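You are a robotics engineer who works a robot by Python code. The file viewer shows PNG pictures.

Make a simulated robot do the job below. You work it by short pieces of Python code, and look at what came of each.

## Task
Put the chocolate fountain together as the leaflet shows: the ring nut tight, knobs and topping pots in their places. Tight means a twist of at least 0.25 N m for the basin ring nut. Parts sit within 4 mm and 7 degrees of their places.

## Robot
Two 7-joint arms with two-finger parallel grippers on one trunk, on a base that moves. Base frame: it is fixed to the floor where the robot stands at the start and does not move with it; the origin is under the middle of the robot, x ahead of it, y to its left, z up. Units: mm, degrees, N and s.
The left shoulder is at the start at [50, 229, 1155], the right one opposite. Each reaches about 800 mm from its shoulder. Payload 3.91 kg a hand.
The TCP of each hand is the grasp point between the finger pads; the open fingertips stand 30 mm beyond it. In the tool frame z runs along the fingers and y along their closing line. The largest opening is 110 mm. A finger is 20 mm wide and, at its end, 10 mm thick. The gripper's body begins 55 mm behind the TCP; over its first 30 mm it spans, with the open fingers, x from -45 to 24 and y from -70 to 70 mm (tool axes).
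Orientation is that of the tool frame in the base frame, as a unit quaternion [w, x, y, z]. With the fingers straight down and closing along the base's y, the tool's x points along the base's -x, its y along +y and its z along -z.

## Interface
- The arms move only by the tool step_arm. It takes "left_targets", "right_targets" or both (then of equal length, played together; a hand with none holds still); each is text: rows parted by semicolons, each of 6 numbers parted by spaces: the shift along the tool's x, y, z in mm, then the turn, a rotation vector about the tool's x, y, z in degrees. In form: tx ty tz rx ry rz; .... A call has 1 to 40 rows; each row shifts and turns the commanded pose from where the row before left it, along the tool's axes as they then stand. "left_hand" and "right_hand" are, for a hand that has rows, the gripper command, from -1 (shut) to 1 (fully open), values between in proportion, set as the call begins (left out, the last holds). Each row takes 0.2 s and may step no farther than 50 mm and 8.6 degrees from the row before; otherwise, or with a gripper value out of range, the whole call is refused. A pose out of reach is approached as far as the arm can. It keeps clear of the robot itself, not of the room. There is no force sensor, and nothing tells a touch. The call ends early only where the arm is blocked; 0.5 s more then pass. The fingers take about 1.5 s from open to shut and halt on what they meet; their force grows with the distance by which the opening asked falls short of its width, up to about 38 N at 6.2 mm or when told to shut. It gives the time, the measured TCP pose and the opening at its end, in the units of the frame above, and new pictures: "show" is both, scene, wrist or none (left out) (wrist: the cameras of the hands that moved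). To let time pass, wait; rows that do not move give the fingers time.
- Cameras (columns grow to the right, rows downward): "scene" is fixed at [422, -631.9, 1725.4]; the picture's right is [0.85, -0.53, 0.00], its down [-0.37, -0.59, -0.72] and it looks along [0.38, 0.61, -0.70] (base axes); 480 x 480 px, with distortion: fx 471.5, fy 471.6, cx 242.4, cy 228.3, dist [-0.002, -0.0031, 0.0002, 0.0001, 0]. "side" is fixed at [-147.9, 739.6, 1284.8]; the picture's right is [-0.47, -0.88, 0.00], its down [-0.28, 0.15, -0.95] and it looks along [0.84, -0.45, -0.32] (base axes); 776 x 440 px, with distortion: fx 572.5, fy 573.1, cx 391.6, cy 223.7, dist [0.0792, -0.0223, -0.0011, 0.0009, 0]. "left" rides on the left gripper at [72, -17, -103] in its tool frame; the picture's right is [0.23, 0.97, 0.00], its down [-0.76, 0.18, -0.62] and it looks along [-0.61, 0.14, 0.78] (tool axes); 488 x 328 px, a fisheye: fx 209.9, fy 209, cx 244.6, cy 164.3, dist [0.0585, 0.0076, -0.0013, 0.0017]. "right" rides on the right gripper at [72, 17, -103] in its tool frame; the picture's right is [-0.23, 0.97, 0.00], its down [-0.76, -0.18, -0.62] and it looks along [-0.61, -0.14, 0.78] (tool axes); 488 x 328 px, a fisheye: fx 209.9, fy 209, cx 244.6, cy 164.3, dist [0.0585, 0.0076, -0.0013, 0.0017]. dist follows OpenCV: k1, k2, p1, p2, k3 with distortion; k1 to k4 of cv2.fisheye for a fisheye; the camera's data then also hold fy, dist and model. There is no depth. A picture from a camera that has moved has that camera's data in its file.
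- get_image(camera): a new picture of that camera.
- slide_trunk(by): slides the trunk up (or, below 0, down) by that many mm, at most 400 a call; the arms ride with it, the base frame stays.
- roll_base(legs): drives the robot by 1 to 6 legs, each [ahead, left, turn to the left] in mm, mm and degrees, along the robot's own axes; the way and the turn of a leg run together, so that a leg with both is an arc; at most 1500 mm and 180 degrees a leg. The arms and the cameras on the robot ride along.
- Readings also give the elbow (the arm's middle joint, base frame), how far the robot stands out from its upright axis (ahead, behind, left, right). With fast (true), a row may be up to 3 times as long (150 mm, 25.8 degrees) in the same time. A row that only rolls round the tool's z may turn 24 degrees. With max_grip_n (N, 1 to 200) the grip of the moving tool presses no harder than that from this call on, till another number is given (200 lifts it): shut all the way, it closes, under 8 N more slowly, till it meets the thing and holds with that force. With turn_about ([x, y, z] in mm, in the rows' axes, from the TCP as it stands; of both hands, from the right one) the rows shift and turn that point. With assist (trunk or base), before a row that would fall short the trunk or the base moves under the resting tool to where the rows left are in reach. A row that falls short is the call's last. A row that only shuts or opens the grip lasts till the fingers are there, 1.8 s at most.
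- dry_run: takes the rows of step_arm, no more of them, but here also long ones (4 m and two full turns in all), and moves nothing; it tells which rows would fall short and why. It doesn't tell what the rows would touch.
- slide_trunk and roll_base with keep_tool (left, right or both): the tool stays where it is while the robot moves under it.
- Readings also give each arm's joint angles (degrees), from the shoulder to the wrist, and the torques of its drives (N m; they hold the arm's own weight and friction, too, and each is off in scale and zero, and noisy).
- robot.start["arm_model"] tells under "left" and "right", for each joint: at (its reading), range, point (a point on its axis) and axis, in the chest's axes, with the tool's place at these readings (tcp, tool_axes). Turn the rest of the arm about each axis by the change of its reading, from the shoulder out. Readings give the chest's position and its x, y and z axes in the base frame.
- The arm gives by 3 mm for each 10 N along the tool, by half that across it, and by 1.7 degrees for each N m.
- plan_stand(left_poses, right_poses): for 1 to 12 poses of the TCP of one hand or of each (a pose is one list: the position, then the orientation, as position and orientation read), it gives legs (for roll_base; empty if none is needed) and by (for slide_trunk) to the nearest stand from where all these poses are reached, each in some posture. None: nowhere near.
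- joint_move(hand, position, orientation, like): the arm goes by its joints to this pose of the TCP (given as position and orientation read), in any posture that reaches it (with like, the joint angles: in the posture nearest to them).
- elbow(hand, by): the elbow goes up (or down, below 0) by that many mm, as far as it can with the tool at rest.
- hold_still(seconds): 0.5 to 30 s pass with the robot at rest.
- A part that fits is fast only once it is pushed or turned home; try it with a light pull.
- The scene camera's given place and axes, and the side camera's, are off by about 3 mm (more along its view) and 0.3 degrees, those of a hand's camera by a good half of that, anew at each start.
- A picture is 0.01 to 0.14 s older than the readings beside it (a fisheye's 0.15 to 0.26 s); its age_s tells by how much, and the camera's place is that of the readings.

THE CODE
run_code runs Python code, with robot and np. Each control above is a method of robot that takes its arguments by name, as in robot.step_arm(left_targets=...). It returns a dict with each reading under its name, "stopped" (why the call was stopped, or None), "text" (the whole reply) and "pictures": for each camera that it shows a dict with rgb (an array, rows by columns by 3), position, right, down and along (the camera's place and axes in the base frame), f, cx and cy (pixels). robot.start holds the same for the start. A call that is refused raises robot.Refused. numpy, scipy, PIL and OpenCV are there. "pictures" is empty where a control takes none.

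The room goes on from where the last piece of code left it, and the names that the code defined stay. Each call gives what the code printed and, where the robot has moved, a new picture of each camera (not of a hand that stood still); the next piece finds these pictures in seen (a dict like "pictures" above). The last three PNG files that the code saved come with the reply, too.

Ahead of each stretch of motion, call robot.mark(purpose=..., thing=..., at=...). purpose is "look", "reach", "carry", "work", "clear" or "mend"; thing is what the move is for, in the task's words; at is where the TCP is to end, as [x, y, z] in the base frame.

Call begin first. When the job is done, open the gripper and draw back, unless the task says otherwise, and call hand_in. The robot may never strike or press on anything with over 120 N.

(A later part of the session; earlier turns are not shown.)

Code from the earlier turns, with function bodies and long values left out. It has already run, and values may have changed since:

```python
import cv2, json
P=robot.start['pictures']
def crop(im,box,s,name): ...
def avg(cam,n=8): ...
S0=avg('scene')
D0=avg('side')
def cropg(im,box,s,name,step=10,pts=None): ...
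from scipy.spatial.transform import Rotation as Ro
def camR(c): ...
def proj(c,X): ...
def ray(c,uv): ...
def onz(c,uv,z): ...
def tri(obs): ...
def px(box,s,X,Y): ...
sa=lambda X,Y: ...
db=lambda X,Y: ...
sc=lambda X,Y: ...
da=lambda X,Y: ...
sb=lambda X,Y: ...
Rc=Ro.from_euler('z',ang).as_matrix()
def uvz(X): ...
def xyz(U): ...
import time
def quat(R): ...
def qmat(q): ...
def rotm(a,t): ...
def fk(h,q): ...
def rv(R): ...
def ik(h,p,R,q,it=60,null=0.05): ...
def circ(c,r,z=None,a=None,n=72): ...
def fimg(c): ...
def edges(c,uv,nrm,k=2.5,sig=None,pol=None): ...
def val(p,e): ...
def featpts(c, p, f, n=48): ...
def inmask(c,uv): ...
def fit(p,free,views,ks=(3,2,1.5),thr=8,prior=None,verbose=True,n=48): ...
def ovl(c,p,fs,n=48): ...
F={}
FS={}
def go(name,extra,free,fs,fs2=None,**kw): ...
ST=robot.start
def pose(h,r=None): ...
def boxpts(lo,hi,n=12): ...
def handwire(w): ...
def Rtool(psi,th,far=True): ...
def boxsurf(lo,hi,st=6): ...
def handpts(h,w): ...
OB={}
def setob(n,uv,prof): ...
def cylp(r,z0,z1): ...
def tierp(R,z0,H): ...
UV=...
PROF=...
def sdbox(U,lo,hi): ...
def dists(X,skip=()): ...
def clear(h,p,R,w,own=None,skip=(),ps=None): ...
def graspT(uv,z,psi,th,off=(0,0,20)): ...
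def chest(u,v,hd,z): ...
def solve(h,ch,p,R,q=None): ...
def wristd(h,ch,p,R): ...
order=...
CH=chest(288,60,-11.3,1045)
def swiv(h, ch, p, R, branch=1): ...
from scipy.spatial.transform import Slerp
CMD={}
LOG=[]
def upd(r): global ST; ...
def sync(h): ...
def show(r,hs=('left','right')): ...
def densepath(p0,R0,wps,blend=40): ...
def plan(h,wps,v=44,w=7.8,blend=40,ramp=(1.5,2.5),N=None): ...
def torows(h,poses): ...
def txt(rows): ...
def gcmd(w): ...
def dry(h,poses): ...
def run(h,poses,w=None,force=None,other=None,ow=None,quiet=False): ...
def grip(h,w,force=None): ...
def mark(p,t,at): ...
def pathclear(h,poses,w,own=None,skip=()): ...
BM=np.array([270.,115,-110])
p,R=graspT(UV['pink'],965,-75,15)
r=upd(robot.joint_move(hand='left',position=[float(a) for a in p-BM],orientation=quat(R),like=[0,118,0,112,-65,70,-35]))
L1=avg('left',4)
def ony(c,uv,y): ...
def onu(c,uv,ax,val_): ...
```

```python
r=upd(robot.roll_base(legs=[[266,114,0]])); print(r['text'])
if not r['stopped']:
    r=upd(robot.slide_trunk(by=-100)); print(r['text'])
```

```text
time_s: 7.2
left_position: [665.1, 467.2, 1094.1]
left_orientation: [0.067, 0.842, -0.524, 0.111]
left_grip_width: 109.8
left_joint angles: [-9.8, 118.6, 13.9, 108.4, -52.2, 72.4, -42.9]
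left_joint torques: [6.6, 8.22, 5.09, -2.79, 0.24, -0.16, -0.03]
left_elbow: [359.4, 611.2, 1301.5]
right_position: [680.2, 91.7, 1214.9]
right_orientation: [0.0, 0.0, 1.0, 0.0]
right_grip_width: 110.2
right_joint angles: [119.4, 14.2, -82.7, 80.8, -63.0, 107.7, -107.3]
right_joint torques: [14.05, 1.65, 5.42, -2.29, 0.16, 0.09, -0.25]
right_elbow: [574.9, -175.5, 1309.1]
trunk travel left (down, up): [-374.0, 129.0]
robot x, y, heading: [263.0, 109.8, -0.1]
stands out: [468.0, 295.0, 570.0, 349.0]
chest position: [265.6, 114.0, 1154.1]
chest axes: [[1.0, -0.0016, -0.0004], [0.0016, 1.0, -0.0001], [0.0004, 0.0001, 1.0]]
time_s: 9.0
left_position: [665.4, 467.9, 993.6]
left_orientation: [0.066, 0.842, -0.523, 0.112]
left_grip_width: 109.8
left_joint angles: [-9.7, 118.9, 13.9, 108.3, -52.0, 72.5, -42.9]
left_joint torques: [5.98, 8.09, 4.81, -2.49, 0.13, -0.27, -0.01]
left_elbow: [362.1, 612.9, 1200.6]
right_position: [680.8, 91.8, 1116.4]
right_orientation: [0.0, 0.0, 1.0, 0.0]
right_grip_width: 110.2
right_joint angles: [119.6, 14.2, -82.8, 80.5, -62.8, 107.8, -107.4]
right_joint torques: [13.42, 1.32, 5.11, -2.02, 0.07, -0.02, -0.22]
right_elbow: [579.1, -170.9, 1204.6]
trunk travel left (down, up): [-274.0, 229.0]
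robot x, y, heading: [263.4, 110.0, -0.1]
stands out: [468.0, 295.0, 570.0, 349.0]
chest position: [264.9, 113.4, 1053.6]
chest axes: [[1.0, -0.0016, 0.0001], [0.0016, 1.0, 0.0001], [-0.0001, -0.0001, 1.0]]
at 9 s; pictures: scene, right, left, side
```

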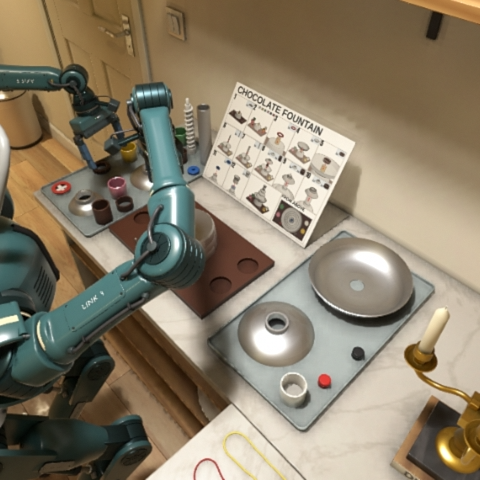

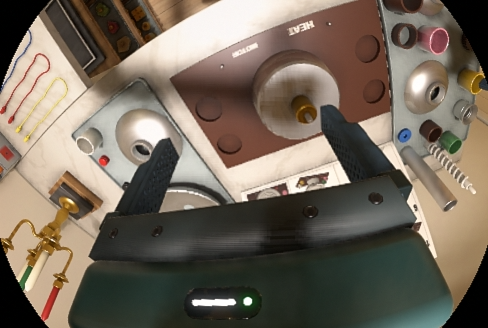

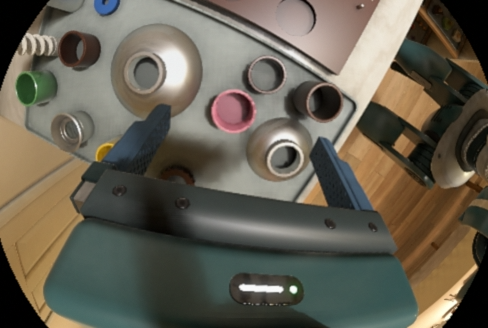

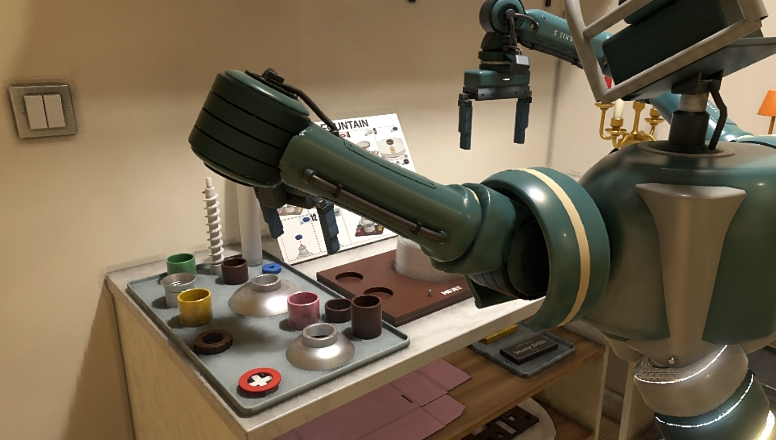

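```python
def snap(h,n=4):
    c=avg(h,n); c['h']=h; c['tp'],c['tR']=pose(h); c['w']=ST[h+'_grip_width']; c['cmd']=CMD.get(h); return c
sync('left');sync('right')
L2=snap('left');R2=snap('right')
CH=(np.array(ST['chest position']),np.array(ST['chest axes']).T)
for c in (L2,R2): print(c['tR'].T@(c['position']-c['tp']), (camR(c)@c['tR']).round(4).tolist())
a=sum([ovl(R2,F[k],FS[k][0]) for k in F],[]); b=sum([ovl(L2,F[k],FS[k][0]) for k in F],[])
cropg(R2['rgb'],(160,0,488,215),4.5,'a.png',pts=a)
cropg(L2['rgb'],(0,0,390,200),4,'b.png',pts=b)
cropg(R2['rgb'],(205,10,345,150),9,'c.png')
```

```text
[  72.9  -17.9 -104.5] [[0.2259, 0.9741, -0.0032], [-0.7628, 0.1749, -0.6225], [-0.6058, 0.1431, 0.7826]]
[  73.8   15.5 -103.5] [[-0.2286, 0.9735, -0.0011], [-0.7609, -0.1793, -0.6236], [-0.6073, -0.1417, 0.7818]]
at 9 s; pictures: a.png, b.png, c.png
```

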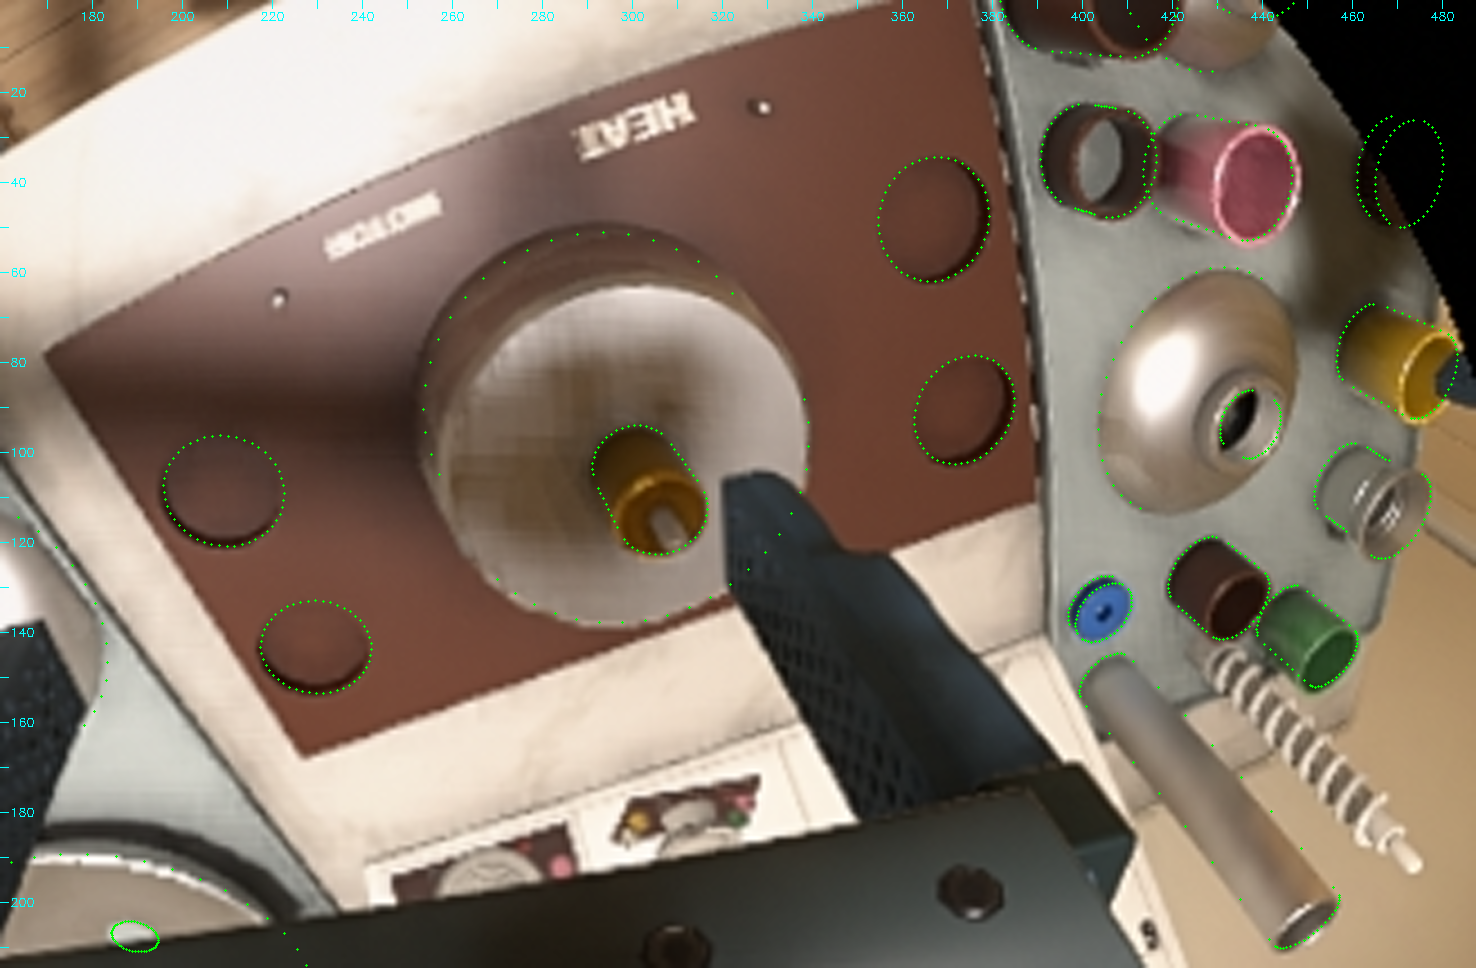

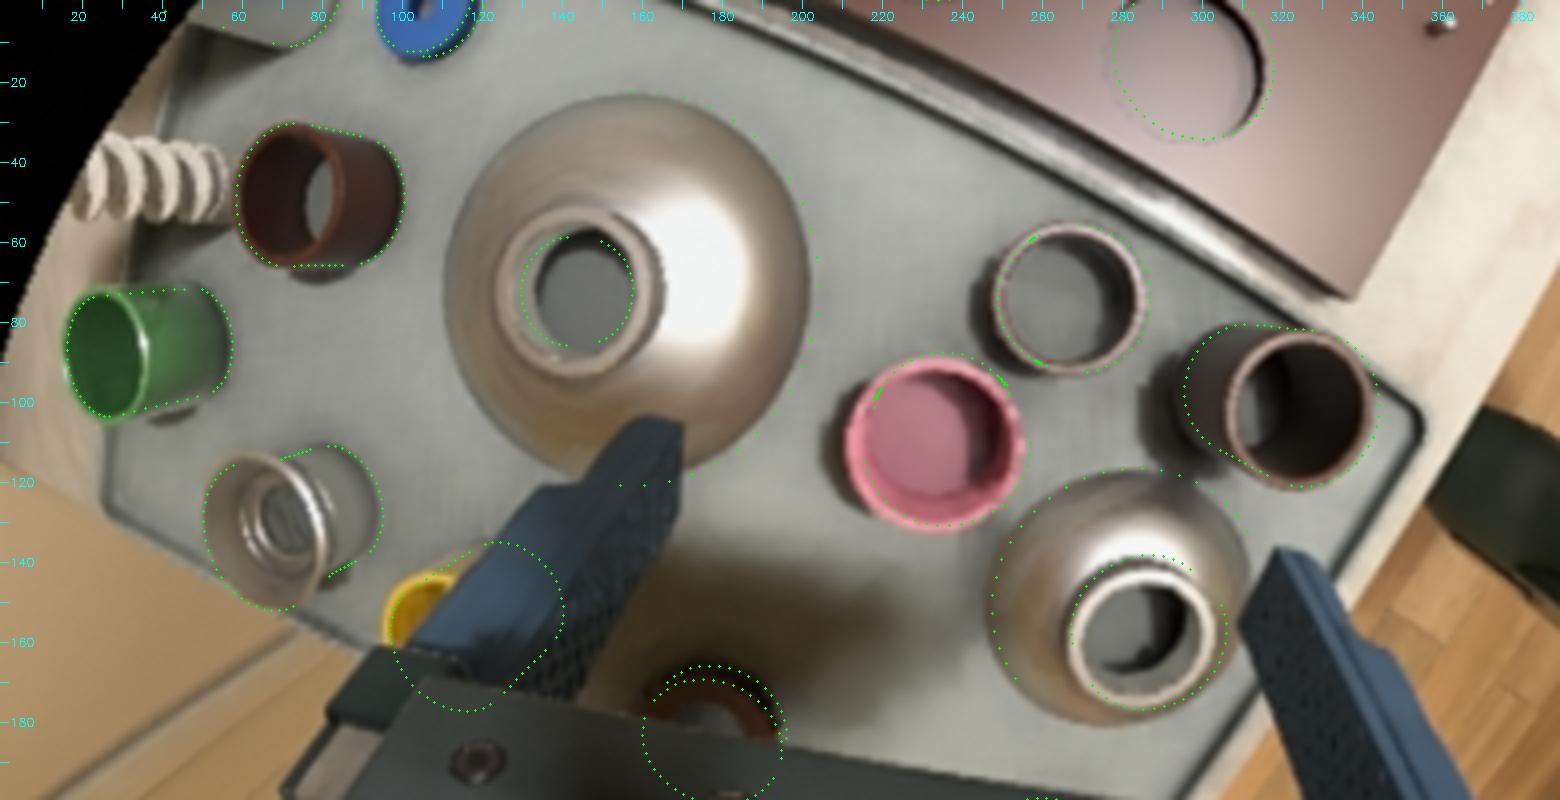

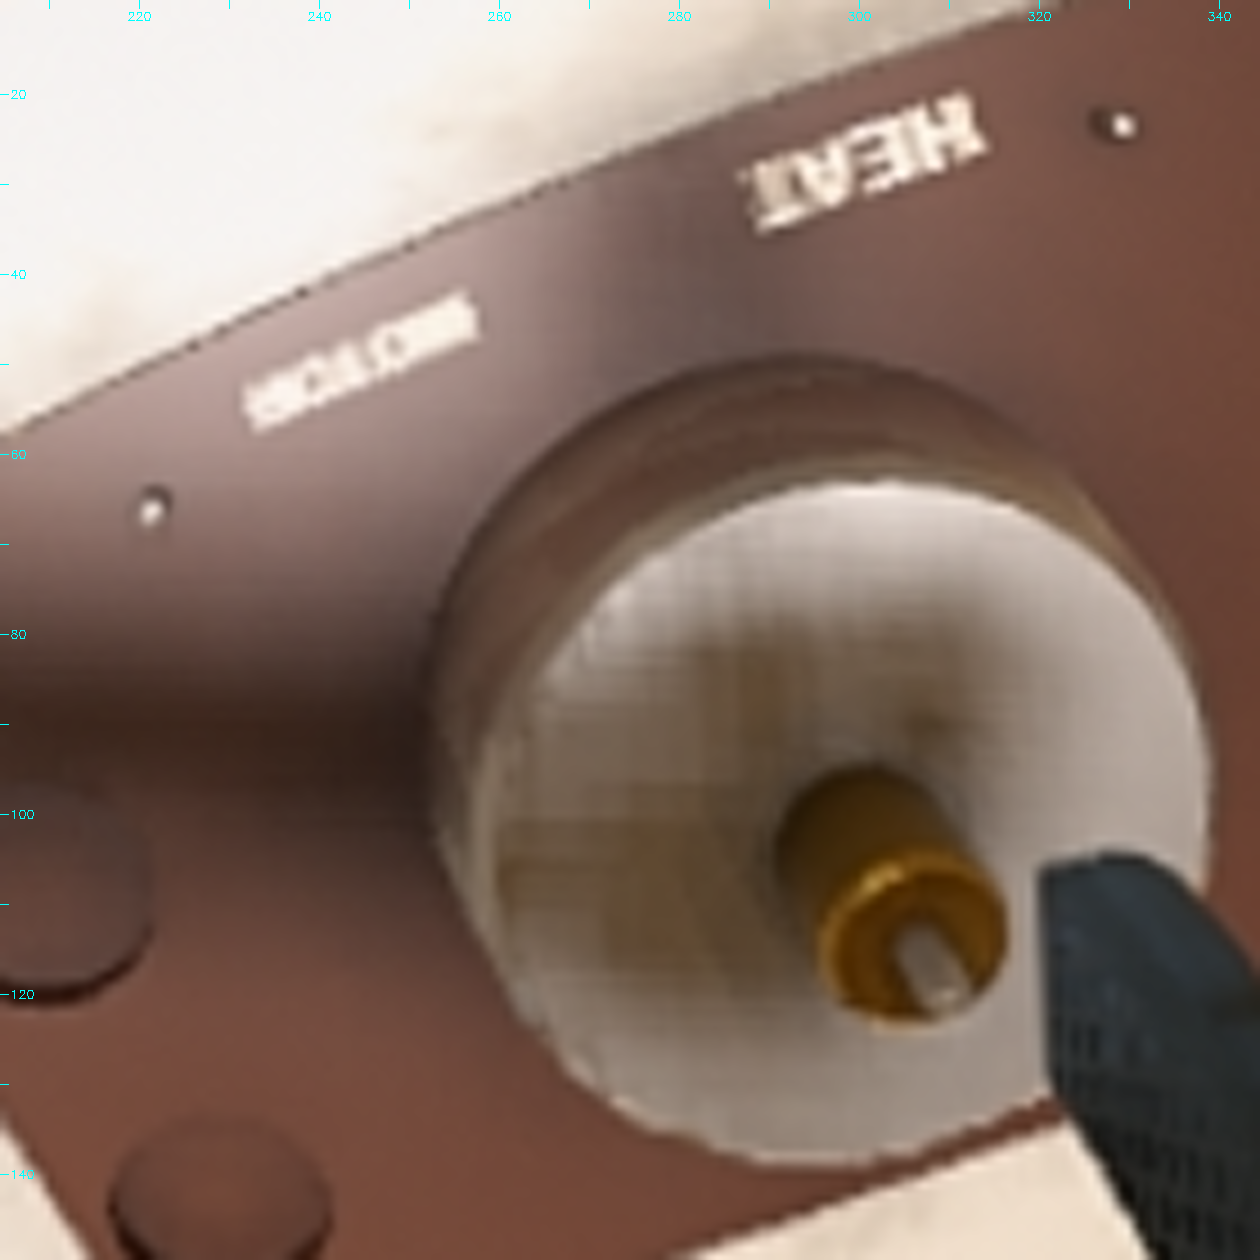

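```python
from scipy.sparse import coo_matrix
G={};G0={};GS={}
def par(n,v,s): G[n]=float(v);G0[n]=float(v);GS[n]=s
for n,v,s in [('ZT',824,3),('ZB',840,3),('rp',24.7,2),('rpi',22,2),('hp',45,3),('rs',23.4,2),('rsi',20.5,2),('rc',25.5,2),('rci',20.3,2),('hc',13.5,2),('rh',26.3,2),('rk',12.5,1),('hk',16,2),('rt',19.3,2),('ht',196,4),('rpost',15.1,1),('zpost',945,3),('zhou',905,3),('Rhou',67,3),('Rhou2',75,3),('rn',27.3,2),('rni',16,2),('hn',12.5,2),('rb',19,2),('hb',9,2),('rg',27.7,2),('rgi',16.4,2),('hg',10.5,2),('Rbas',122,3),('hbas',44,3),('rbh',15.8,1),('RL',85.6,3),('RM',68,3),('RS',52,3),('HL',42.5,3),('HM',39.5,3),('HS',35.5,3),('hL',53.5,3),('hM',36.5,3),('hS',22,3),('rcr',24,2),('Rcr',27.2,2),('hcr',45,3),('rpin',3,.5),('zpin',851,2),('rsh',4,.5),('zsh',965,2)]: par(n,v,s)
def cylf(r,h,ri=None,lo=4): return [('far',r,h),('near',r,'0'),('sil',r,'%d'%lo,h+'-%d'%lo)]+([('in',ri,h)] if ri else [])
def tierf(R,H): return [('far','rc',H),('near','rc',H+'-hc'),('rim',R,'0'),('in','rci',H)]
MOD=dict(pot=cylf('rp','hp','rpi'),spL=cylf('rs','hL','rsi'),spM=cylf('rs','hM','rsi'),spS=cylf('rs','hS','rsi'),knob=cylf('rk','hk'),tube=cylf('rt','ht'),nut=cylf('rn','hn','rni')[:2]+[('in','rni','hn')],blue=cylf('rb','hb')[:2],gasket=[('far','rg','hg'),('near','rg','hg-3'),('all','rgi','hg')],tierL=tierf('RL','HL'),tierM=tierf('RM','HM'),tierS=tierf('RS','HS'),basin=[('all','Rbas','hbas'),('all','rbh','1.5')],crown=[('far','Rcr','hcr'),('near','rcr','0'),('sil','rcr','3','18')],hole=[('all','rh','0')],post=[('far','rpost','zpost'),('near','rpost','zhou'),('sil','rpost','zhou+4','zpost-4')],hous=[('far','Rhou','zhou'),('near','Rhou2','ZB')],pin=[('sil','rpin','ZB+2','zpin-2'),('far','rpin','zpin'),('near','rpin','ZB')],shaft=[('sil','rsh','zpost+3','zsh-3'),('far','rsh','zsh')])
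INST={}
def inst(name,model,uv,z,prof,s=4,xy=None):
    if xy is None:
        X=xyz([uv[0],uv[1],0]); par(name+'_x',X[0],s);par(name+'_y',X[1],s); xy=(name+'_x',name+'_y')
    INST[name]=dict(m=model,x=xy[0],y=xy[1],z=z,prof=prof)
for k in order:
    inst(k,{'white':'pot','pink':'pot','yellow':'pot','green':'pot','red':'knob','black':'knob','auger':None}.get(k,k),UV[k],'ZT',[(r,a-824,b-824) for r,a,b in PROF[k]])
for k in ('hG','hP','hY','hW'): inst(k,'hole',UV[k],'ZB',[])
for k in ('pinH','pinM'): inst(k,'pin',UV[k],'0',[])
inst('post','post',UV['post'],'0',[(15,905,945)]); inst('hous','hous',None,'0',[(67,880,905),(71,840,880)],xy=('post_x','post_y')); inst('shaft','shaft',None,'0',[(4,945,965)],xy=('post_x','post_y'))
NOW=set(INST)
HE0={h:(np.array([72.,s*17,-103]),np.array([[-s*.2272,.9738,0],[-.7615,-s*.1777,-.6233],[-.607,-s*.1416,.782]])) for h,s in (('left',-1),('right',1))}
for h in HE0:
    u_,s_,vt_=np.linalg.svd(HE0[h][1]); HE0[h]=(HE0[h][0],u_@vt_)
    for a in range(3): par('he%s%d'%(h,a),0,1.8); par('he%s%d'%(h,a+3),0,.18)
def HE(h,g=None):
    g=g or G; d=[g['he%s%d'%(h,a)] for a in range(6)]
    return HE0[h][0]+d[:3],HE0[h][1]@Ro.from_rotvec(np.radians(d[3:])).as_matrix().T
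def setcam(c,pos,R):
    c['position']=np.array(pos,float);c['right'],c['down'],c['along']=R[0].copy(),R[1].copy(),R[2].copy()
def handmask(c):
    t,R=HE(c['h']); k=dict(c); setcam(k,t,R); w=c['w']; m=np.zeros(c['rgb'].shape[:2],np.uint8)
    for lo,hi in [([-10,w/2,8],[10,w/2+10,30]),([-10,w/2,-55],[10,w/2+15,8]),([-10,-w/2-10,8],[10,-w/2,30]),([-10,-w/2-15,-55],[10,-w/2,8]),([-12,w/2,-62],[12,w/2+17,-42]),([-12,-w/2-17,-62],[12,-w/2,-42])]+[([-22,y,-105],[22,y+16,-55]) for y in range(-64,64,16)]:
        cv2.fillConvexPoly(m,cv2.convexHull(np.round(proj(k,boxpts(lo,hi))).astype(np.int32)),1)
    m[235:]=1; yy,xx=np.mgrid[:328,:488]; m[np.hypot(xx-244.6,yy-164.3)>240]=1
    return cv2.dilate(m,np.ones((9,9),np.uint8))>0
PICS={}
def addpic(name,c,objs=None,occ=()):
    c['objs']=set(NOW if objs is None else objs); c['occ']=list(occ); c['name']=name
    if 'nom' not in c: c['nom']=(np.array(c['position']),camR(c))
    if c.get('h'):
        t0,R0=HE0[c['h']]; Rt=c['nom'][1].T@R0; pt=c['nom'][0]-Rt@t0
        c['mp']=(pt+c['tp'])/2; c['mR']=Ro.from_matrix([Rt,c['tR']]).mean().as_matrix()
        t,R=HE(c['h']); setcam(c,c['mp']+c['mR']@t,R@c['mR'].T); c['mask']=handmask(c)
    PICS[name]=c; return c
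def toolof(c):
    t,R=HE(c['h']); Rt=camR(c).T@R; return c['position']-Rt@t,Rt
_cc={}
def ev(e,g):
    if e not in _cc: _cc[e]=compile(e,'e','eval')
    return eval(_cc[e],{},g)
def names(*es):
    o=[]
    for e in es: ev(e,G); o+=list(_cc[e].co_names)
    return sorted(set(o))
def samp(c,I,f):
    cx,cy,z0=ev(I['x'],G),ev(I['y'],G),ev(I['z'],G); r=ev(f[1],G); cp=c['position']
    a0=np.arctan2(cp[1]-cy,cp[0]-cx); d=np.hypot(cp[1]-cy,cp[0]-cx); dist=np.hypot(d,cp[2]-z0-ev(f[2],G)); sc_=c['f']/dist
    if f[0]=='sil':
        if d<r*1.3: return None
        b=np.arccos(r/d); L=(ev(f[3],G)-ev(f[2],G))*sc_*d/dist; n=int(min(L/2.5,25))
        if n<1: return None
        t=(np.arange(n)+.5)/n; return np.r_[np.full(n,a0+b),np.full(n,a0-b)],np.r_[t,t]
    n=int(np.clip(2*np.pi*r*sc_/2.5,12,100)); a=np.linspace(0,2*np.pi,n,endpoint=False); fc=d*np.cos(a-a0)-r
    if f[0]=='far': a=a[fc<-.05*d]
    elif f[0]=='near': a=a[fc>.15*dist*.5]
    elif f[0]=='rim': a=a[fc*.75+.66*(cp[2]-z0)*.7>0] if d<cp[2]-z0 else a[fc>0]
    elif f[0]=='in' and sc_<.8: return None
    return (a,None) if len(a) else None
def fpts(I,f,a,t,g):
    r=ev(f[1],g); z=ev(f[2],g)+0*a
    if t is not None: z=z+(ev(f[3],g)-z)*t
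    return np.stack([ev(I['x'],g)+r*np.cos(a),ev(I['y'],g)+r*np.sin(a),ev(I['z'],g)+z],-1)
def occluded(c,X,own):
    cp=c['position']; D=cp-X; bad=np.zeros(len(X),bool); A=(D[:,:2]**2).sum(1)+1e-9
    L=[(ev(INST[n]['x'],G),ev(INST[n]['y'],G),r,ev(INST[n]['z'],G)+a,ev(INST[n]['z'],G)+b) for n in c['objs'] if n!=own and not(own in('post','shaft') and n in('hous','post')) for r,a,b in INST[n]['prof']]+c['occ']
    for x,y,r,za,zb in L:
        t0=np.clip((za-X[:,2])/D[:,2],0.01,1);t1=np.clip((zb+1.5-X[:,2])/D[:,2],0.01,1); lo=np.minimum(t0,t1);hi=np.maximum(t0,t1)
        O=X[:,:2]-[x,y]; t=np.clip(-(O*D[:,:2]).sum(1)/A,lo,hi)
        bad|=(hi>lo)&(np.linalg.norm(O+D[:,:2]*t[:,None],axis=1)<r+2.5)
    return bad
def gather(c,k,thr=7):
    obs=[]
    for n in sorted(c['objs']):
        I=INST[n]
        if I['m'] is None or n in c.get('ign',()): continue
        for f in MOD[I['m']]:
            s=samp(c,I,f)
            if s is None: continue
            a,t=s; X=fpts(I,f,a,t,G); uv=proj(c,X); ok=inmask(c,uv)&((X-c['position'])@c['along']>20)
            if ok.sum()<2: continue
            ok&=~occluded(c,X,n)
            if ok.sum()<2: continue
            a=a[ok];t=None if t is None else t[ok];X=X[ok];uv=uv[ok]
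            T=np.tile([0,0,1.],(len(a),1)) if t is not None else np.stack([-np.sin(a),np.cos(a),0*a],-1)
            tt=proj(c,X+.1*T)-uv; tt/=np.linalg.norm(tt,axis=1)[:,None]; nr=np.stack([tt[:,1],-tt[:,0]],-1)
            e,st=edges(c,uv,nr,k); ok=st>thr
            if ok.sum()>1: obs.append((n,f,a[ok],None if t is None else t[ok],e[ok],nr[ok],np.minimum(1,st[ok]/(3*thr))))
    return obs
def camprior(c,g,d):
    pos=c['position']+d[:3]; R=camR(c)@Ro.from_rotvec(np.radians(d[3:])).as_matrix().T
    if c.get('h'):
        t,Rh=HE(c['h'],g); Rt=R.T@Rh; s=c.get('sig',(.7,.1)); return np.r_[(pos-Rt@t-c['mp'])/s[0],np.degrees(rv(Rt@c['mR'].T))/s[1]]
    return np.r_[(pos-c['nom'][0])/3,np.degrees(rv(R.T@c['nom'][1]))/.3]
def BA(pics,free,ks=(3,2,1.5),sp=.7,its=4,fixcam=(),quiet=False):
    cs=[PICS[p] for p in pics]; idx={n:i for i,n in enumerate(free)}; N=len(free)+6*len(cs)
    for k in ks:
        for c in cs: c['obs']=gather(c,k)
        for it in range(its):
            H=np.zeros((N,N));b=np.zeros(N)
            for n,i in idx.items(): H[i,i]+=1/GS[n]**2;b[i]+=(G[n]-G0[n])/GS[n]**2
            for ci,c in enumerate(cs):
                cid=list(range(len(free)+6*ci,len(free)+6*ci+6)); rs=[]
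                for n,f,a,t,e,nr,w in c['obs']:
                    I=INST[n]; X=fpts(I,f,a,t,G); U=proj(c,np.stack([X]+[X+.05*v for v in np.eye(3)])); r=((U[0]-e)*nr).sum(1)
                    JX=(((U[1:]-U[0])*nr).sum(2)/.05).T; nm=[m for m in names(I['x'],I['y'],I['z'],*f[1:]) if m in idx]; J=[]
                    for m in nm:
                        G[m]+=1; J.append(((fpts(I,f,a,t,G)-X)*JX).sum(1)); G[m]-=1
                    J=np.column_stack(J+[-JX,np.radians(np.cross(JX,X-c['position']))]); ww=w*w/(1+(r/.35)**2)/sp**2; ii=[idx[m] for m in nm]+cid
                    H[np.ix_(ii,ii)]+=J.T@(J*ww[:,None]); b[ii]+=J.T@(ww*r); rs.append(r)
                c['med']=float(np.median(np.abs(np.concatenate(rs)))) if rs else -1; c['n']=sum(map(len,rs))
                r0=camprior(c,G,np.zeros(6)); nm=[m for m in idx if c.get('h') and m.startswith('he'+c['h'])]; J=[]
                for m in nm:
                    G[m]+=.01;J.append((camprior(c,G,np.zeros(6))-r0)/.01);G[m]-=.01
                J=np.column_stack(J+[(camprior(c,G,.01*v)-r0)/.01 for v in np.eye(6)]); ii=[idx[m] for m in nm]+cid
                H[np.ix_(ii,ii)]+=J.T@J;b[ii]+=J.T@r0
                if c['name'] in fixcam: H[cid,cid]+=1e9
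            d=-np.linalg.solve(H,b)
            for n,i in idx.items(): G[n]+=d[i]
            for ci,c in enumerate(cs):
                dd=d[len(free)+6*ci:][:6]; setcam(c,c['position']+dd[:3],camR(c)@Ro.from_rotvec(np.radians(dd[3:])).as_matrix().T)
    Cv=np.sqrt(np.diag(np.linalg.inv(H)))
    if not quiet:
      for ci,c in enumerate(cs):
        r0=camprior(c,G,np.zeros(6))*(np.repeat(c.get('sig',(.7,.1)),3) if c.get('h') else np.repeat([3,.3],3))
        print(c['name'],'n',c['n'],'med %.2f'%c['med'],'dev',np.round(r0,2).tolist(),'sd',np.round(Cv[len(free)+6*ci:][:3],2).tolist())
    return dict(zip(free,Cv))
def view(c,box,s,name,found=False):
    pts=[proj(c,fpts(INST[n],f,a,t,G)) for n,f,a,t,e,nr,w in c['obs']]
    cropg(c['rgb'],box,s,name,pts=pts)
def XY(n): return np.array([ev(INST[n]['x'],G),ev(INST[n]['y'],G)])
def UVn(n): return uvz([*XY(n),0])[:2]
m=np.zeros((440,776),bool);m[:193,452:480]=1;m[:180,540:585]=1
cv2m=np.zeros((440,776),np.uint8);cv2.fillPoly(cv2m,[np.int32([[243,128],[397,113],[433,222],[288,265]])],1);D0['mask']=m|(cv2m>0)
cv2m=np.zeros((480,480),np.uint8);cv2.fillPoly(cv2m,[np.int32([[237,80],[357,141],[305,249],[200,176]])],1);S0['mask']=cv2m>0
addpic('S0',S0);addpic('D0',D0);addpic('L2',L2);addpic('R2',R2)
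L1.update(h='left',w=109.8,tp=np.array([399.4,354.1,1093.5]),tR=qmat([0.067,0.842,-0.523,0.111]));addpic('L1',L1)
for h in ('left','right'):
    c=dict(P[h]);c.update(h=h,w=110,tp=pose(h,robot.start)[0],tR=pose(h,robot.start)[1]);addpic(h[0].upper()+'0',c)
t0=time.time()
sd=BA(list(PICS),list(G),ks=(3.5,2.5,1.5,1.5)); print(time.time()-t0)
def rep():
    print({k:round(v,1) for k,v in G.items() if '_' not in k and not k.startswith('he')})
    print({k:round(v,2) for k,v in G.items() if k.startswith('he')})
    print({k:UVn(k).round(1).tolist() for k in sorted(NOW)})
rep()
view(R2,(60,0,488,215),3.5,'a.png');view(L2,(0,0,390,200),4,'b.png')
```

```text
S0 n 774 med 0.14 dev [-1.41, -0.51, 1.02, 0.01, 0.04, -0.12] sd [1.74, 1.45, 1.82]
D0 n 982 med 0.20 dev [2.58, 2.64, -0.66, -0.19, 0.14, -0.07] sd [1.31, 1.16, 1.29]
L2 n 563 med 0.16 dev [-0.81, 0.96, 0.0, 0.05, 0.1, 0.02] sd [0.77, 0.71, 0.84]
R2 n 534 med 0.17 dev [-0.15, 0.27, -0.29, -0.03, -0.01, -0.05] sd [0.81, 0.76, 0.89]
L1 n 242 med 0.17 dev [0.76, -1.45, 0.21, -0.15, -0.13, -0.1] sd [0.9, 0.85, 1.06]
L0 n 168 med 0.17 dev [0.13, -0.03, 0.16, -0.04, -0.03, 0.06] sd [0.91, 0.91, 1.11]
R0 n 322 med 0.14 dev [-0.03, -0.02, 0.1, -0.01, -0.04, 0.05] sd [1.0, 1.03, 1.08]
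5.012450456619263
{'ZT': np.float64(823.9), 'ZB': np.float64(839.0), 'rp': np.float64(24.7), 'rpi': np.float64(22.6), 'hp': np.float64(43.6), 'rs': np.float64(24.1), 'rsi': np.float64(20.5), 'rc': np.float64(25.5), 'rci': np.float64(20.3), 'hc': np.float64(14.1), 'rh': np.float64(26.6), 'rk': np.float64(12.1), 'hk': np.float64(16.1), 'rt': np.float64(20.1), 'ht': np.float64(194.6), 'rpost': np.float64(14.9), 'zpost': np.float64(944.7), 'zhou': np.float64(903.6), 'Rhou': np.float64(67.7), 'Rhou2': np.float64(77.3), 'rn': np.float64(27.1), 'rni': np.float64(16.0), 'hn': np.float64(12.5), 'rb': np.float64(18.5), 'hb': np.float64(8.9), 'rg': np.float64(27.8), 'rgi': np.float64(16.3), 'hg': np.float64(9.8), 'Rbas': np.float64(122.2), 'hbas': np.float64(43.6), 'rbh': np.float64(15.9), 'RL': np.float64(85.8), 'RM': np.float64(67.9), 'RS': np.float64(51.9), 'HL': np.float64(42.5), 'HM': np.float64(38.0), 'HS': np.float64(34.7), 'hL': np.float64(52.2), 'hM': np.float64(35.3), 'hS': np.float64(21.4), 'rcr': np.float64(24.6), 'Rcr': np.float64(28.1), 'hcr': np.float64(43.2), 'rpin': np.float64(2.6), 'zpin': np.float64(850.4), 'rsh': np.float64(3.9), 'zsh': np.float64(965.2)}
{'heleft0': np.float64(2.17), 'heleft3': np.float64(0.01), 'heleft1': np.float64(1.49), 'heleft4': np.float64(0.25), 'heleft2': np.float64(-1.67), 'heleft5': np.float64(0.02), 'heright0': np.float64(1.22), 'heright3': np.float64(0.09), 'heright1': np.float64(1.61), 'heright4': np.float64(-0.11), 'heright2': np.float64(1.28), 'heright5': np.float64(-0.0)}
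{'auger': [1041.2, 346.9], 'basin': [985.5, -363.6], 'black': [831.3, -481.0], 'blue': [980.0, 262.3], 'crown': [959.9, 450.7], 'gasket': [637.7, 463.2], 'green': [1049.2, 414.1], 'hG': [827.4, 179.7], 'hP': [737.5, 180.1], 'hW': [827.2, -144.6], 'hY': [737.2, -144.7], 'hous': [767.3, 16.8], 'nut': [778.1, 469.5], 'pinH': [671.5, 115.8], 'pinM': [671.0, -80.2], 'pink': [750.6, 325.3], 'post': [767.3, 16.8], 'red': [730.0, -473.3], 'shaft': [767.3, 16.8], 'spL': [662.2, 263.5], 'spM': [985.8, 336.8], 'spS': [733.7, 267.5], 'tierL': [746.5, -321.0], 'tierM': [871.4, 329.6], 'tierS': [658.9, 353.0], 'tube': [1042.2, 272.3], 'white': [662.9, -446.5], 'yellow': [874.0, 456.9]}
at 9 s; pictures: a.png, b.png
```

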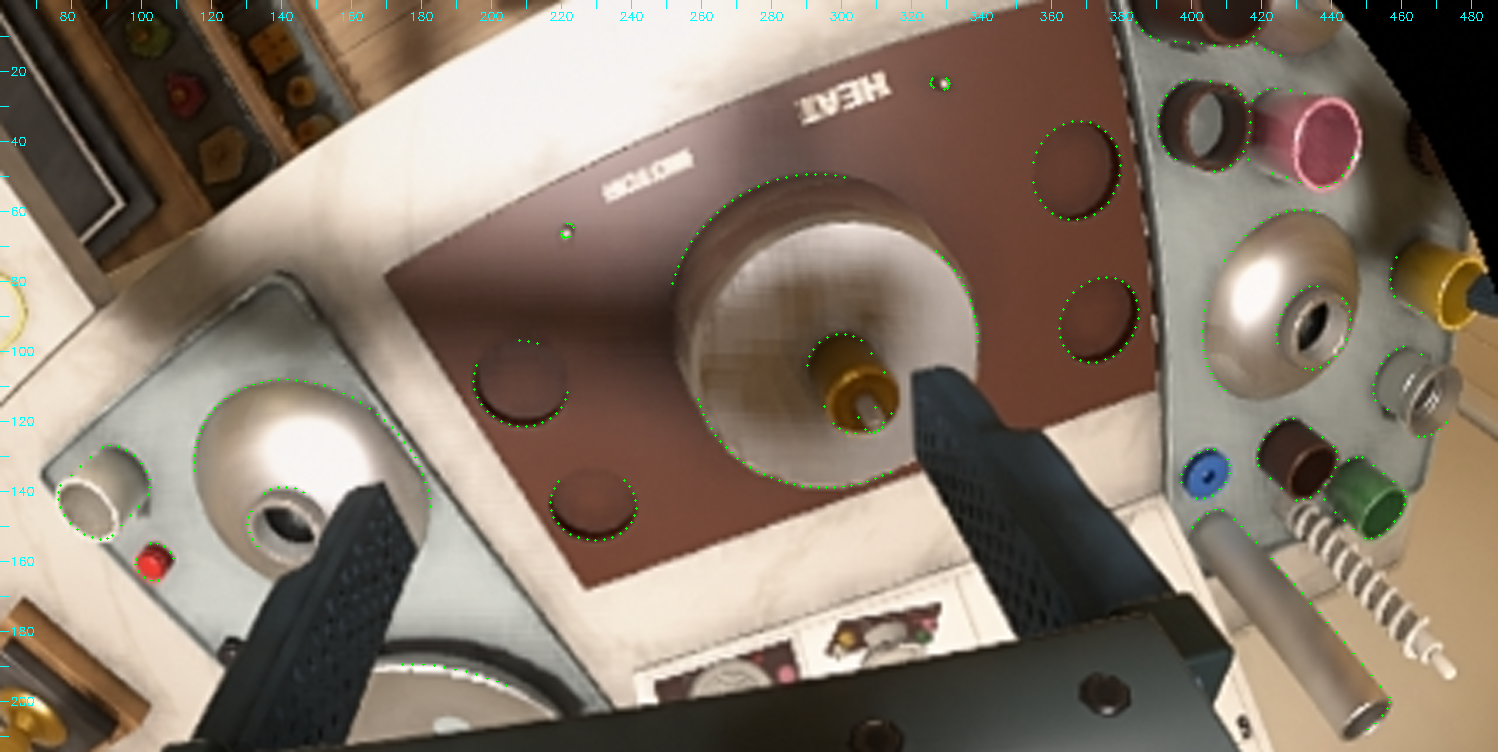

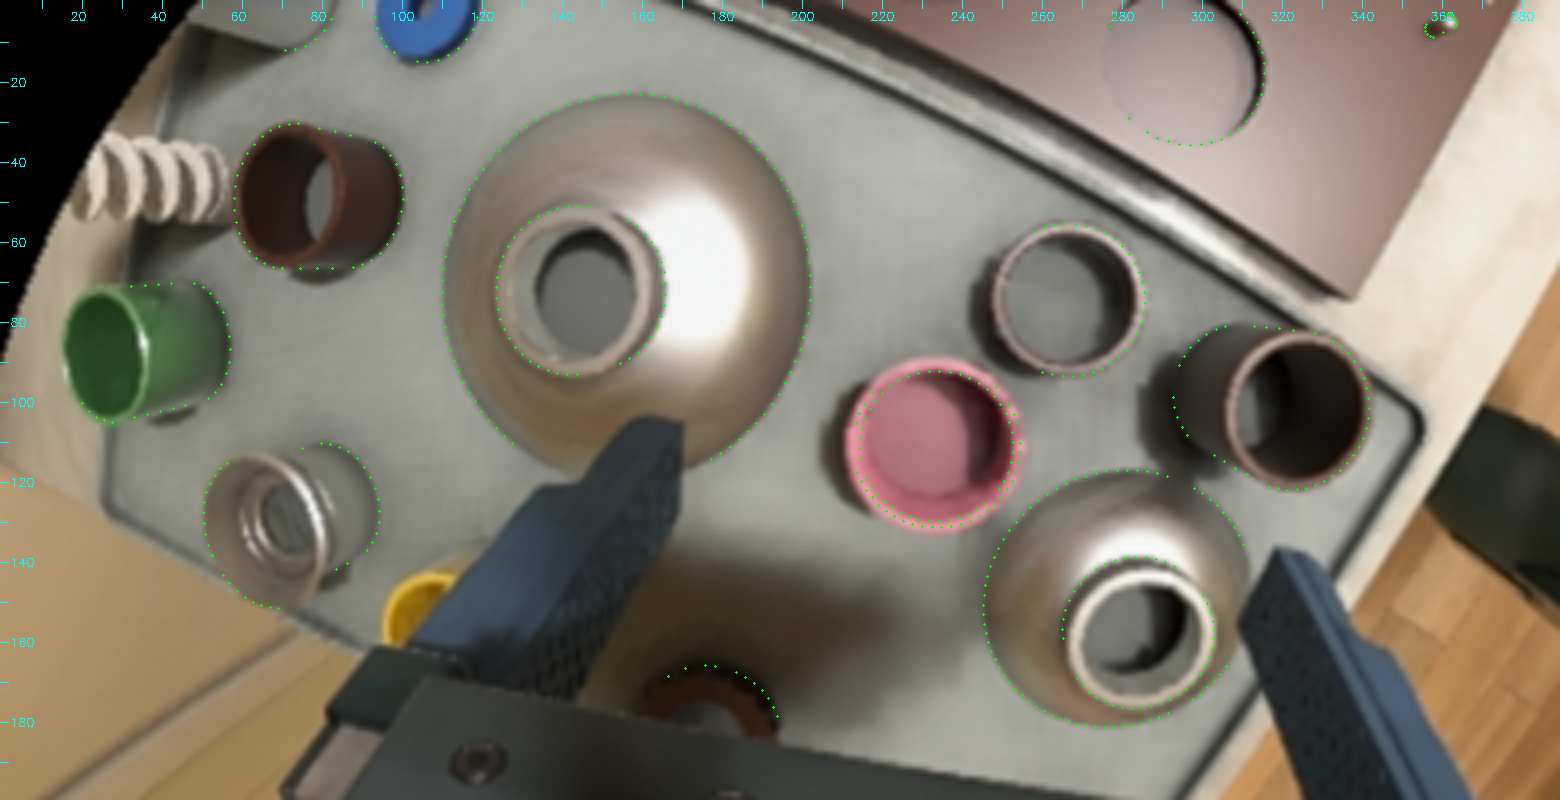

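```python
B={'left':np.zeros(3),'right':np.zeros(3)}
def refresh():
    for k in list(OB):
        if k in INST and k in NOW and k not in('post',): OB[k]=(XY(k),OB[k][1])
def loc(name,h,free=(),n=4,occ=(),ks=(4,2.5,1.5),ign=(),sig=None):
    c=snap(h,n); c['ign']=set(ign)
    if sig: c['sig']=sig
    addpic(name,c,occ=occ); BA([name],list(free),ks=ks); tp,tR=toolof(c)
    print('  true-cmd',np.round(tp-CMD[h][0],2).tolist(),np.round(np.degrees(rv(tR@CMD[h][1].T)),2).tolist(),'B',np.round(B[h],2).tolist()); return c
def setB(c): B[c['h']]=toolof(c)[0]-CMD[c['h']][0]
def mv(h,wps,**kw): return plan(h,[(np.array(p)-B[h],R) for p,R in wps],**kw)
def gT(xy,z,psi,th,off=(0,0,20)):
    R=Rtool(psi,th); return np.array([xy[0],xy[1],z])-R@np.array(off,float),R
def up(T,dz): return T[0]+[0,0,dz],T[1]
CMD['left']=(L2['mp'],L2['mR']);CMD['right']=(R2['mp'],R2['mR'])
setB(L2);setB(R2);print(B)
T=gT(XY('pink'),852,-75,15)
ps=mv('left',[up(T,50),T],v=30,ramp=(1.5,3))
print(len(ps),pathclear('left',ps[3:],64,own='pink'),dry('left',ps))
print([clear('left',p,R,110,own='pink') for p,R in ps[:5]])
```

```text
{'left': array([-0.8,  1. ,  0. ]), 'right': array([-0.2,  0.3, -0.3])}
7 (14.6, 'fin-spS', 3) every row is in reach
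[(82.09314518786155, 'fin-spL'), (58.766250731042156, 'fin-spL'), (36.471823185928976, 'fin-spL'), (21.23685328497702, 'fin-spL'), (17.25628941530804, 'fin-tierS')]
at 9 s; pictures: scene, side
```

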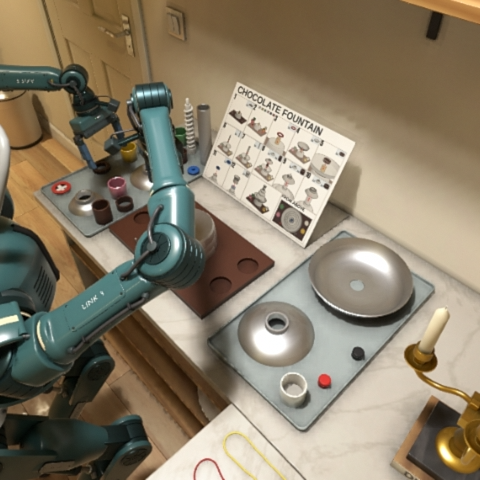

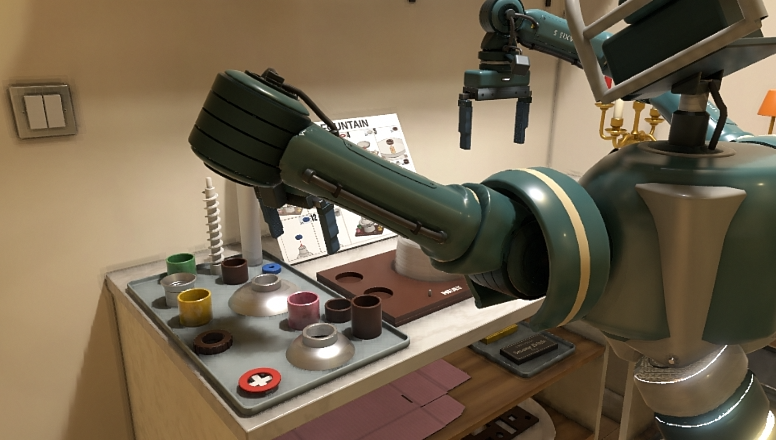

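```python
mark('reach','pink topping pot',T[0])
ps=mv('left',[up(T,50),T],v=24,ramp=(2,3))
run('left',ps,w=64)
c=loc('L3','left',free=['pink_x','pink_y']); tp,tR=toolof(c); print('pot in tool',tR.T@(np.r_[XY('pink'),852]-tp))
view(c,(0,0,488,240),3,'a.png')
```

```text
t 10.9 stopped None
  left uvz [748.6 329.4 872. ] w 65.0 meas-cmd [-1.3 -0.   0.7] [0.21, -0.28, 0.05] q [-25, 116, 10, 112, -63, 55, -42] elb [ 503.  530. 1169.]
L3 n 658 med 0.38 dev [0.19, 1.46, -0.5, 0.1, -0.23, -0.03] sd [0.2, 0.17, 0.08]
  true-cmd [-0.68, 1.5, 0.11] [0.25, -0.45, -0.05] B [-0.81, 0.96, 0.0]
pot in tool [ 0.  -0.7 20.1]
at 11 s; pictures: scene, left, side, a.png
```

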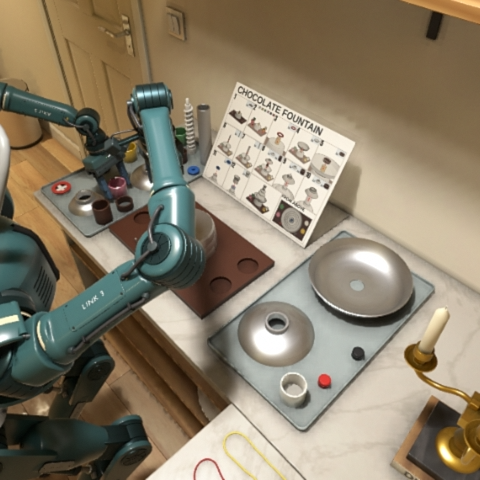

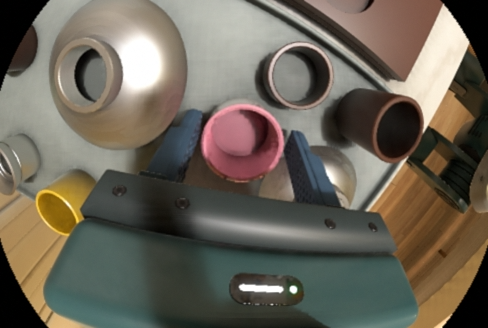

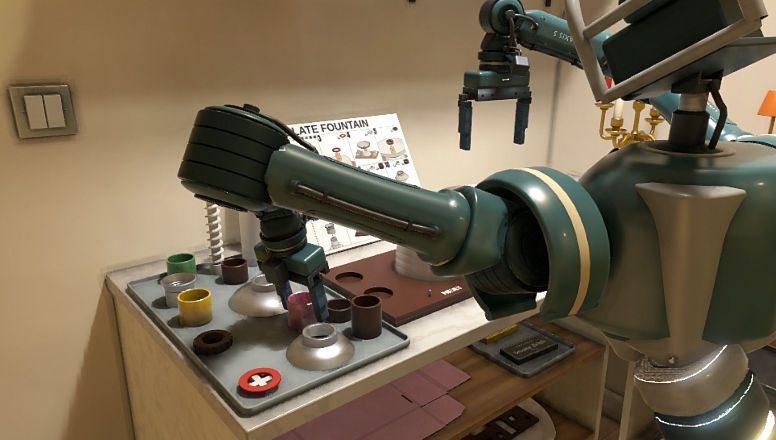

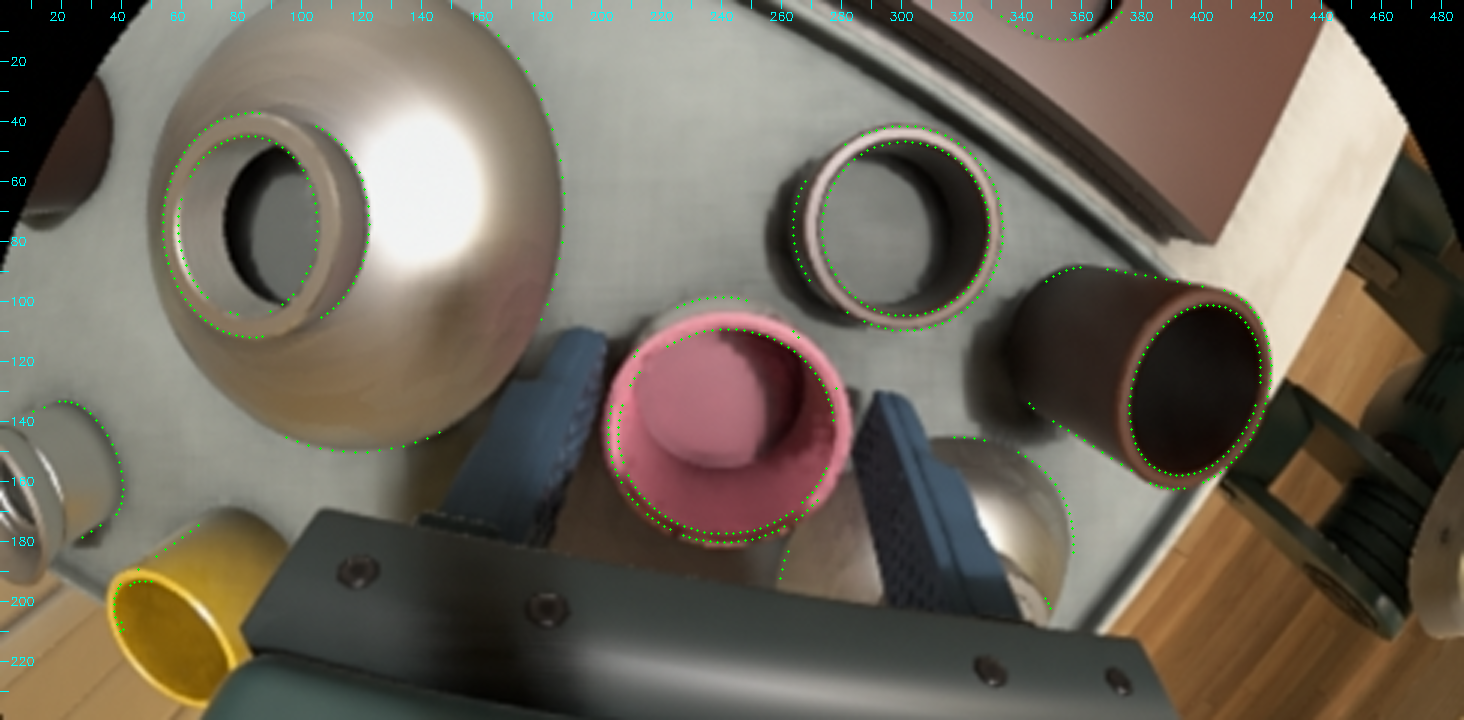

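```python
def rep():
    print({k:round(float(v),1) for k,v in G.items() if '_' not in k and not k.startswith('he')})
    print({k:round(float(v),2) for k,v in G.items() if k.startswith('he')})
    print({k:UVn(k).round(1).tolist() for k in sorted(NOW)})
sd=BA(list(PICS),list(G),ks=(2.5,1.5,1.5)); rep()
HELD={}
def take(h,n,c):
    tp,tR=toolof(c); o=tR.T@(np.r_[XY(n),ev(INST[n]['z'],G)]-tp); zz=tR.T@np.array([0,0,1.])
    HELD[h]=dict(n=n,o=o,ax=zz); NOW.discard(n); OB.pop(n,None); print('held offset',o.round(2))
def placeT(h,xy,zbot,psi,th):
    R=Rtool(psi,th); return np.array([xy[0],xy[1],zbot])-R@HELD[h]['o'],R
c=PICS['L3'];setB(c)
grip('left',0,force=20)
take('left','pink',c); HELD['left']['o'][1]=0
T=placeT('left',XY('hP'),G['ZB']+12,-35,15)
cur=(CMD['left'][0]+B['left'],CMD['left'][1])
mark('carry','pink topping pot',T[0]-[0,0,19])
ps=mv('left',[up(cur,72),(T[0]+[0,0,45],T[1]),T],v=34,blend=[25,35])
print(len(ps),pathclear('left',ps,50),dry('left',ps))
def heldclear(h,poses,r,H,skip=(),B_=True):
    pts=np.concatenate([circ([0,0,z],r,n=24) for z in np.linspace(0,H,4)]); o=[]
    for i,(p,R) in enumerate(poses):
        d=dists(pts+p+B[h]+R@HELD[h]['o'],skip); o.append(min((round(float(v.min()),1),k,i) for k,v in d.items()))
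    return o
print(heldclear('left',ps,25,44))
```

```text
S0 n 766 med 0.14 dev [-1.29, -0.38, 1.27, -0.0, 0.07, -0.13] sd [1.74, 1.44, 1.82]
D0 n 982 med 0.21 dev [3.02, 2.53, -0.61, -0.19, 0.15, -0.09] sd [1.28, 1.14, 1.27]
L2 n 606 med 0.16 dev [-0.77, 0.68, -0.34, 0.03, 0.11, 0.02] sd [0.73, 0.68, 0.83]
R2 n 534 med 0.17 dev [-0.14, 0.26, -0.32, -0.04, 0.0, -0.05] sd [0.81, 0.76, 0.89]
L1 n 244 med 0.18 dev [0.72, -1.74, 0.22, -0.17, -0.13, -0.09] sd [0.86, 0.81, 1.03]
L0 n 169 med 0.18 dev [0.1, 0.0, 0.09, -0.04, -0.02, 0.07] sd [0.83, 0.86, 1.07]
R0 n 323 med 0.15 dev [-0.03, -0.01, 0.13, -0.0, -0.04, 0.05] sd [1.0, 1.03, 1.08]
L3 n 697 med 0.23 dev [0.0, 0.65, 0.38, 0.06, -0.03, -0.02] sd [0.65, 0.56, 0.8]
{'ZT': 823.9, 'ZB': 838.9, 'rp': 25.3, 'rpi': 23.1, 'hp': 43.2, 'rs': 24.1, 'rsi': 20.9, 'rc': 25.4, 'rci': 21.3, 'hc': 14.6, 'rh': 26.6, 'rk': 12.1, 'hk': 16.0, 'rt': 20.2, 'ht': 194.5, 'rpost': 14.8, 'zpost': 944.8, 'zhou': 903.6, 'Rhou': 67.7, 'Rhou2': 77.2, 'rn': 27.1, 'rni': 16.0, 'hn': 12.5, 'rb': 18.5, 'hb': 8.9, 'rg': 27.8, 'rgi': 16.3, 'hg': 9.9, 'Rbas': 122.2, 'hbas': 43.4, 'rbh': 15.9, 'RL': 85.8, 'RM': 67.8, 'RS': 51.8, 'HL': 42.7, 'HM': 38.2, 'HS': 34.8, 'hL': 53.6, 'hM': 35.1, 'hS': 21.6, 'rcr': 24.7, 'Rcr': 28.1, 'hcr': 43.2, 'rpin': 2.6, 'zpin': 850.4, 'rsh': 3.9, 'zsh': 965.2}
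{'heleft0': 1.98, 'heleft3': 0.02, 'heleft1': 1.49, 'heleft4': 0.24, 'heleft2': -1.68, 'heleft5': 0.05, 'heright0': 1.13, 'heright3': 0.09, 'heright1': 1.62, 'heright4': -0.09, 'heright2': 1.29, 'heright5': 0.01}
{'auger': [1041.2, 346.9], 'basin': [985.3, -363.8], 'black': [831.1, -481.1], 'blue': [979.7, 262.1], 'crown': [959.8, 450.1], 'gasket': [637.6, 463.0], 'green': [1049.5, 413.8], 'hG': [827.3, 179.6], 'hP': [737.5, 180.0], 'hW': [827.0, -144.7], 'hY': [737.1, -144.8], 'hous': [767.2, 16.6], 'nut': [778.1, 469.3], 'pinH': [671.5, 115.8], 'pinM': [670.9, -80.2], 'pink': [751.0, 325.7], 'post': [767.2, 16.6], 'red': [729.8, -473.3], 'shaft': [767.2, 16.6], 'spL': [661.9, 262.9], 'spM': [985.6, 336.5], 'spS': [733.8, 267.6], 'tierL': [746.3, -321.0], 'tierM': [871.2, 329.3], 'tierS': [659.0, 352.9], 'tube': [1042.1, 272.0], 'white': [663.0, -446.9], 'yellow': [874.4, 457.0]}
t 11.9 stopped None
  left uvz [748.6 329.4 872. ] w 51.6 meas-cmd [-1.3 -0.   0.7] [-0.28, 0.02, -0.01] q [-25, 115, 10, 112, -62, 55, -43] elb [ 504.  531. 1167.]
held offset [-8.  -0.4 48. ]
11 (17.5, 'fin-spS', 0) every row is in reach
[(10.5, 'tray', 0), (23.6, 'spS', 1), (46.7, 'spS', 2), (46.9, 'spL', 3), (39.5, 'spL', 4), (39.5, 'spL', 5), (46.8, 'spL', 6), (52.9, 'spS', 7), (36.4, 'board', 8), (17.3, 'board', 9), (10.9, 'board', 10)]
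at 12 s; pictures: scene, left, side
```

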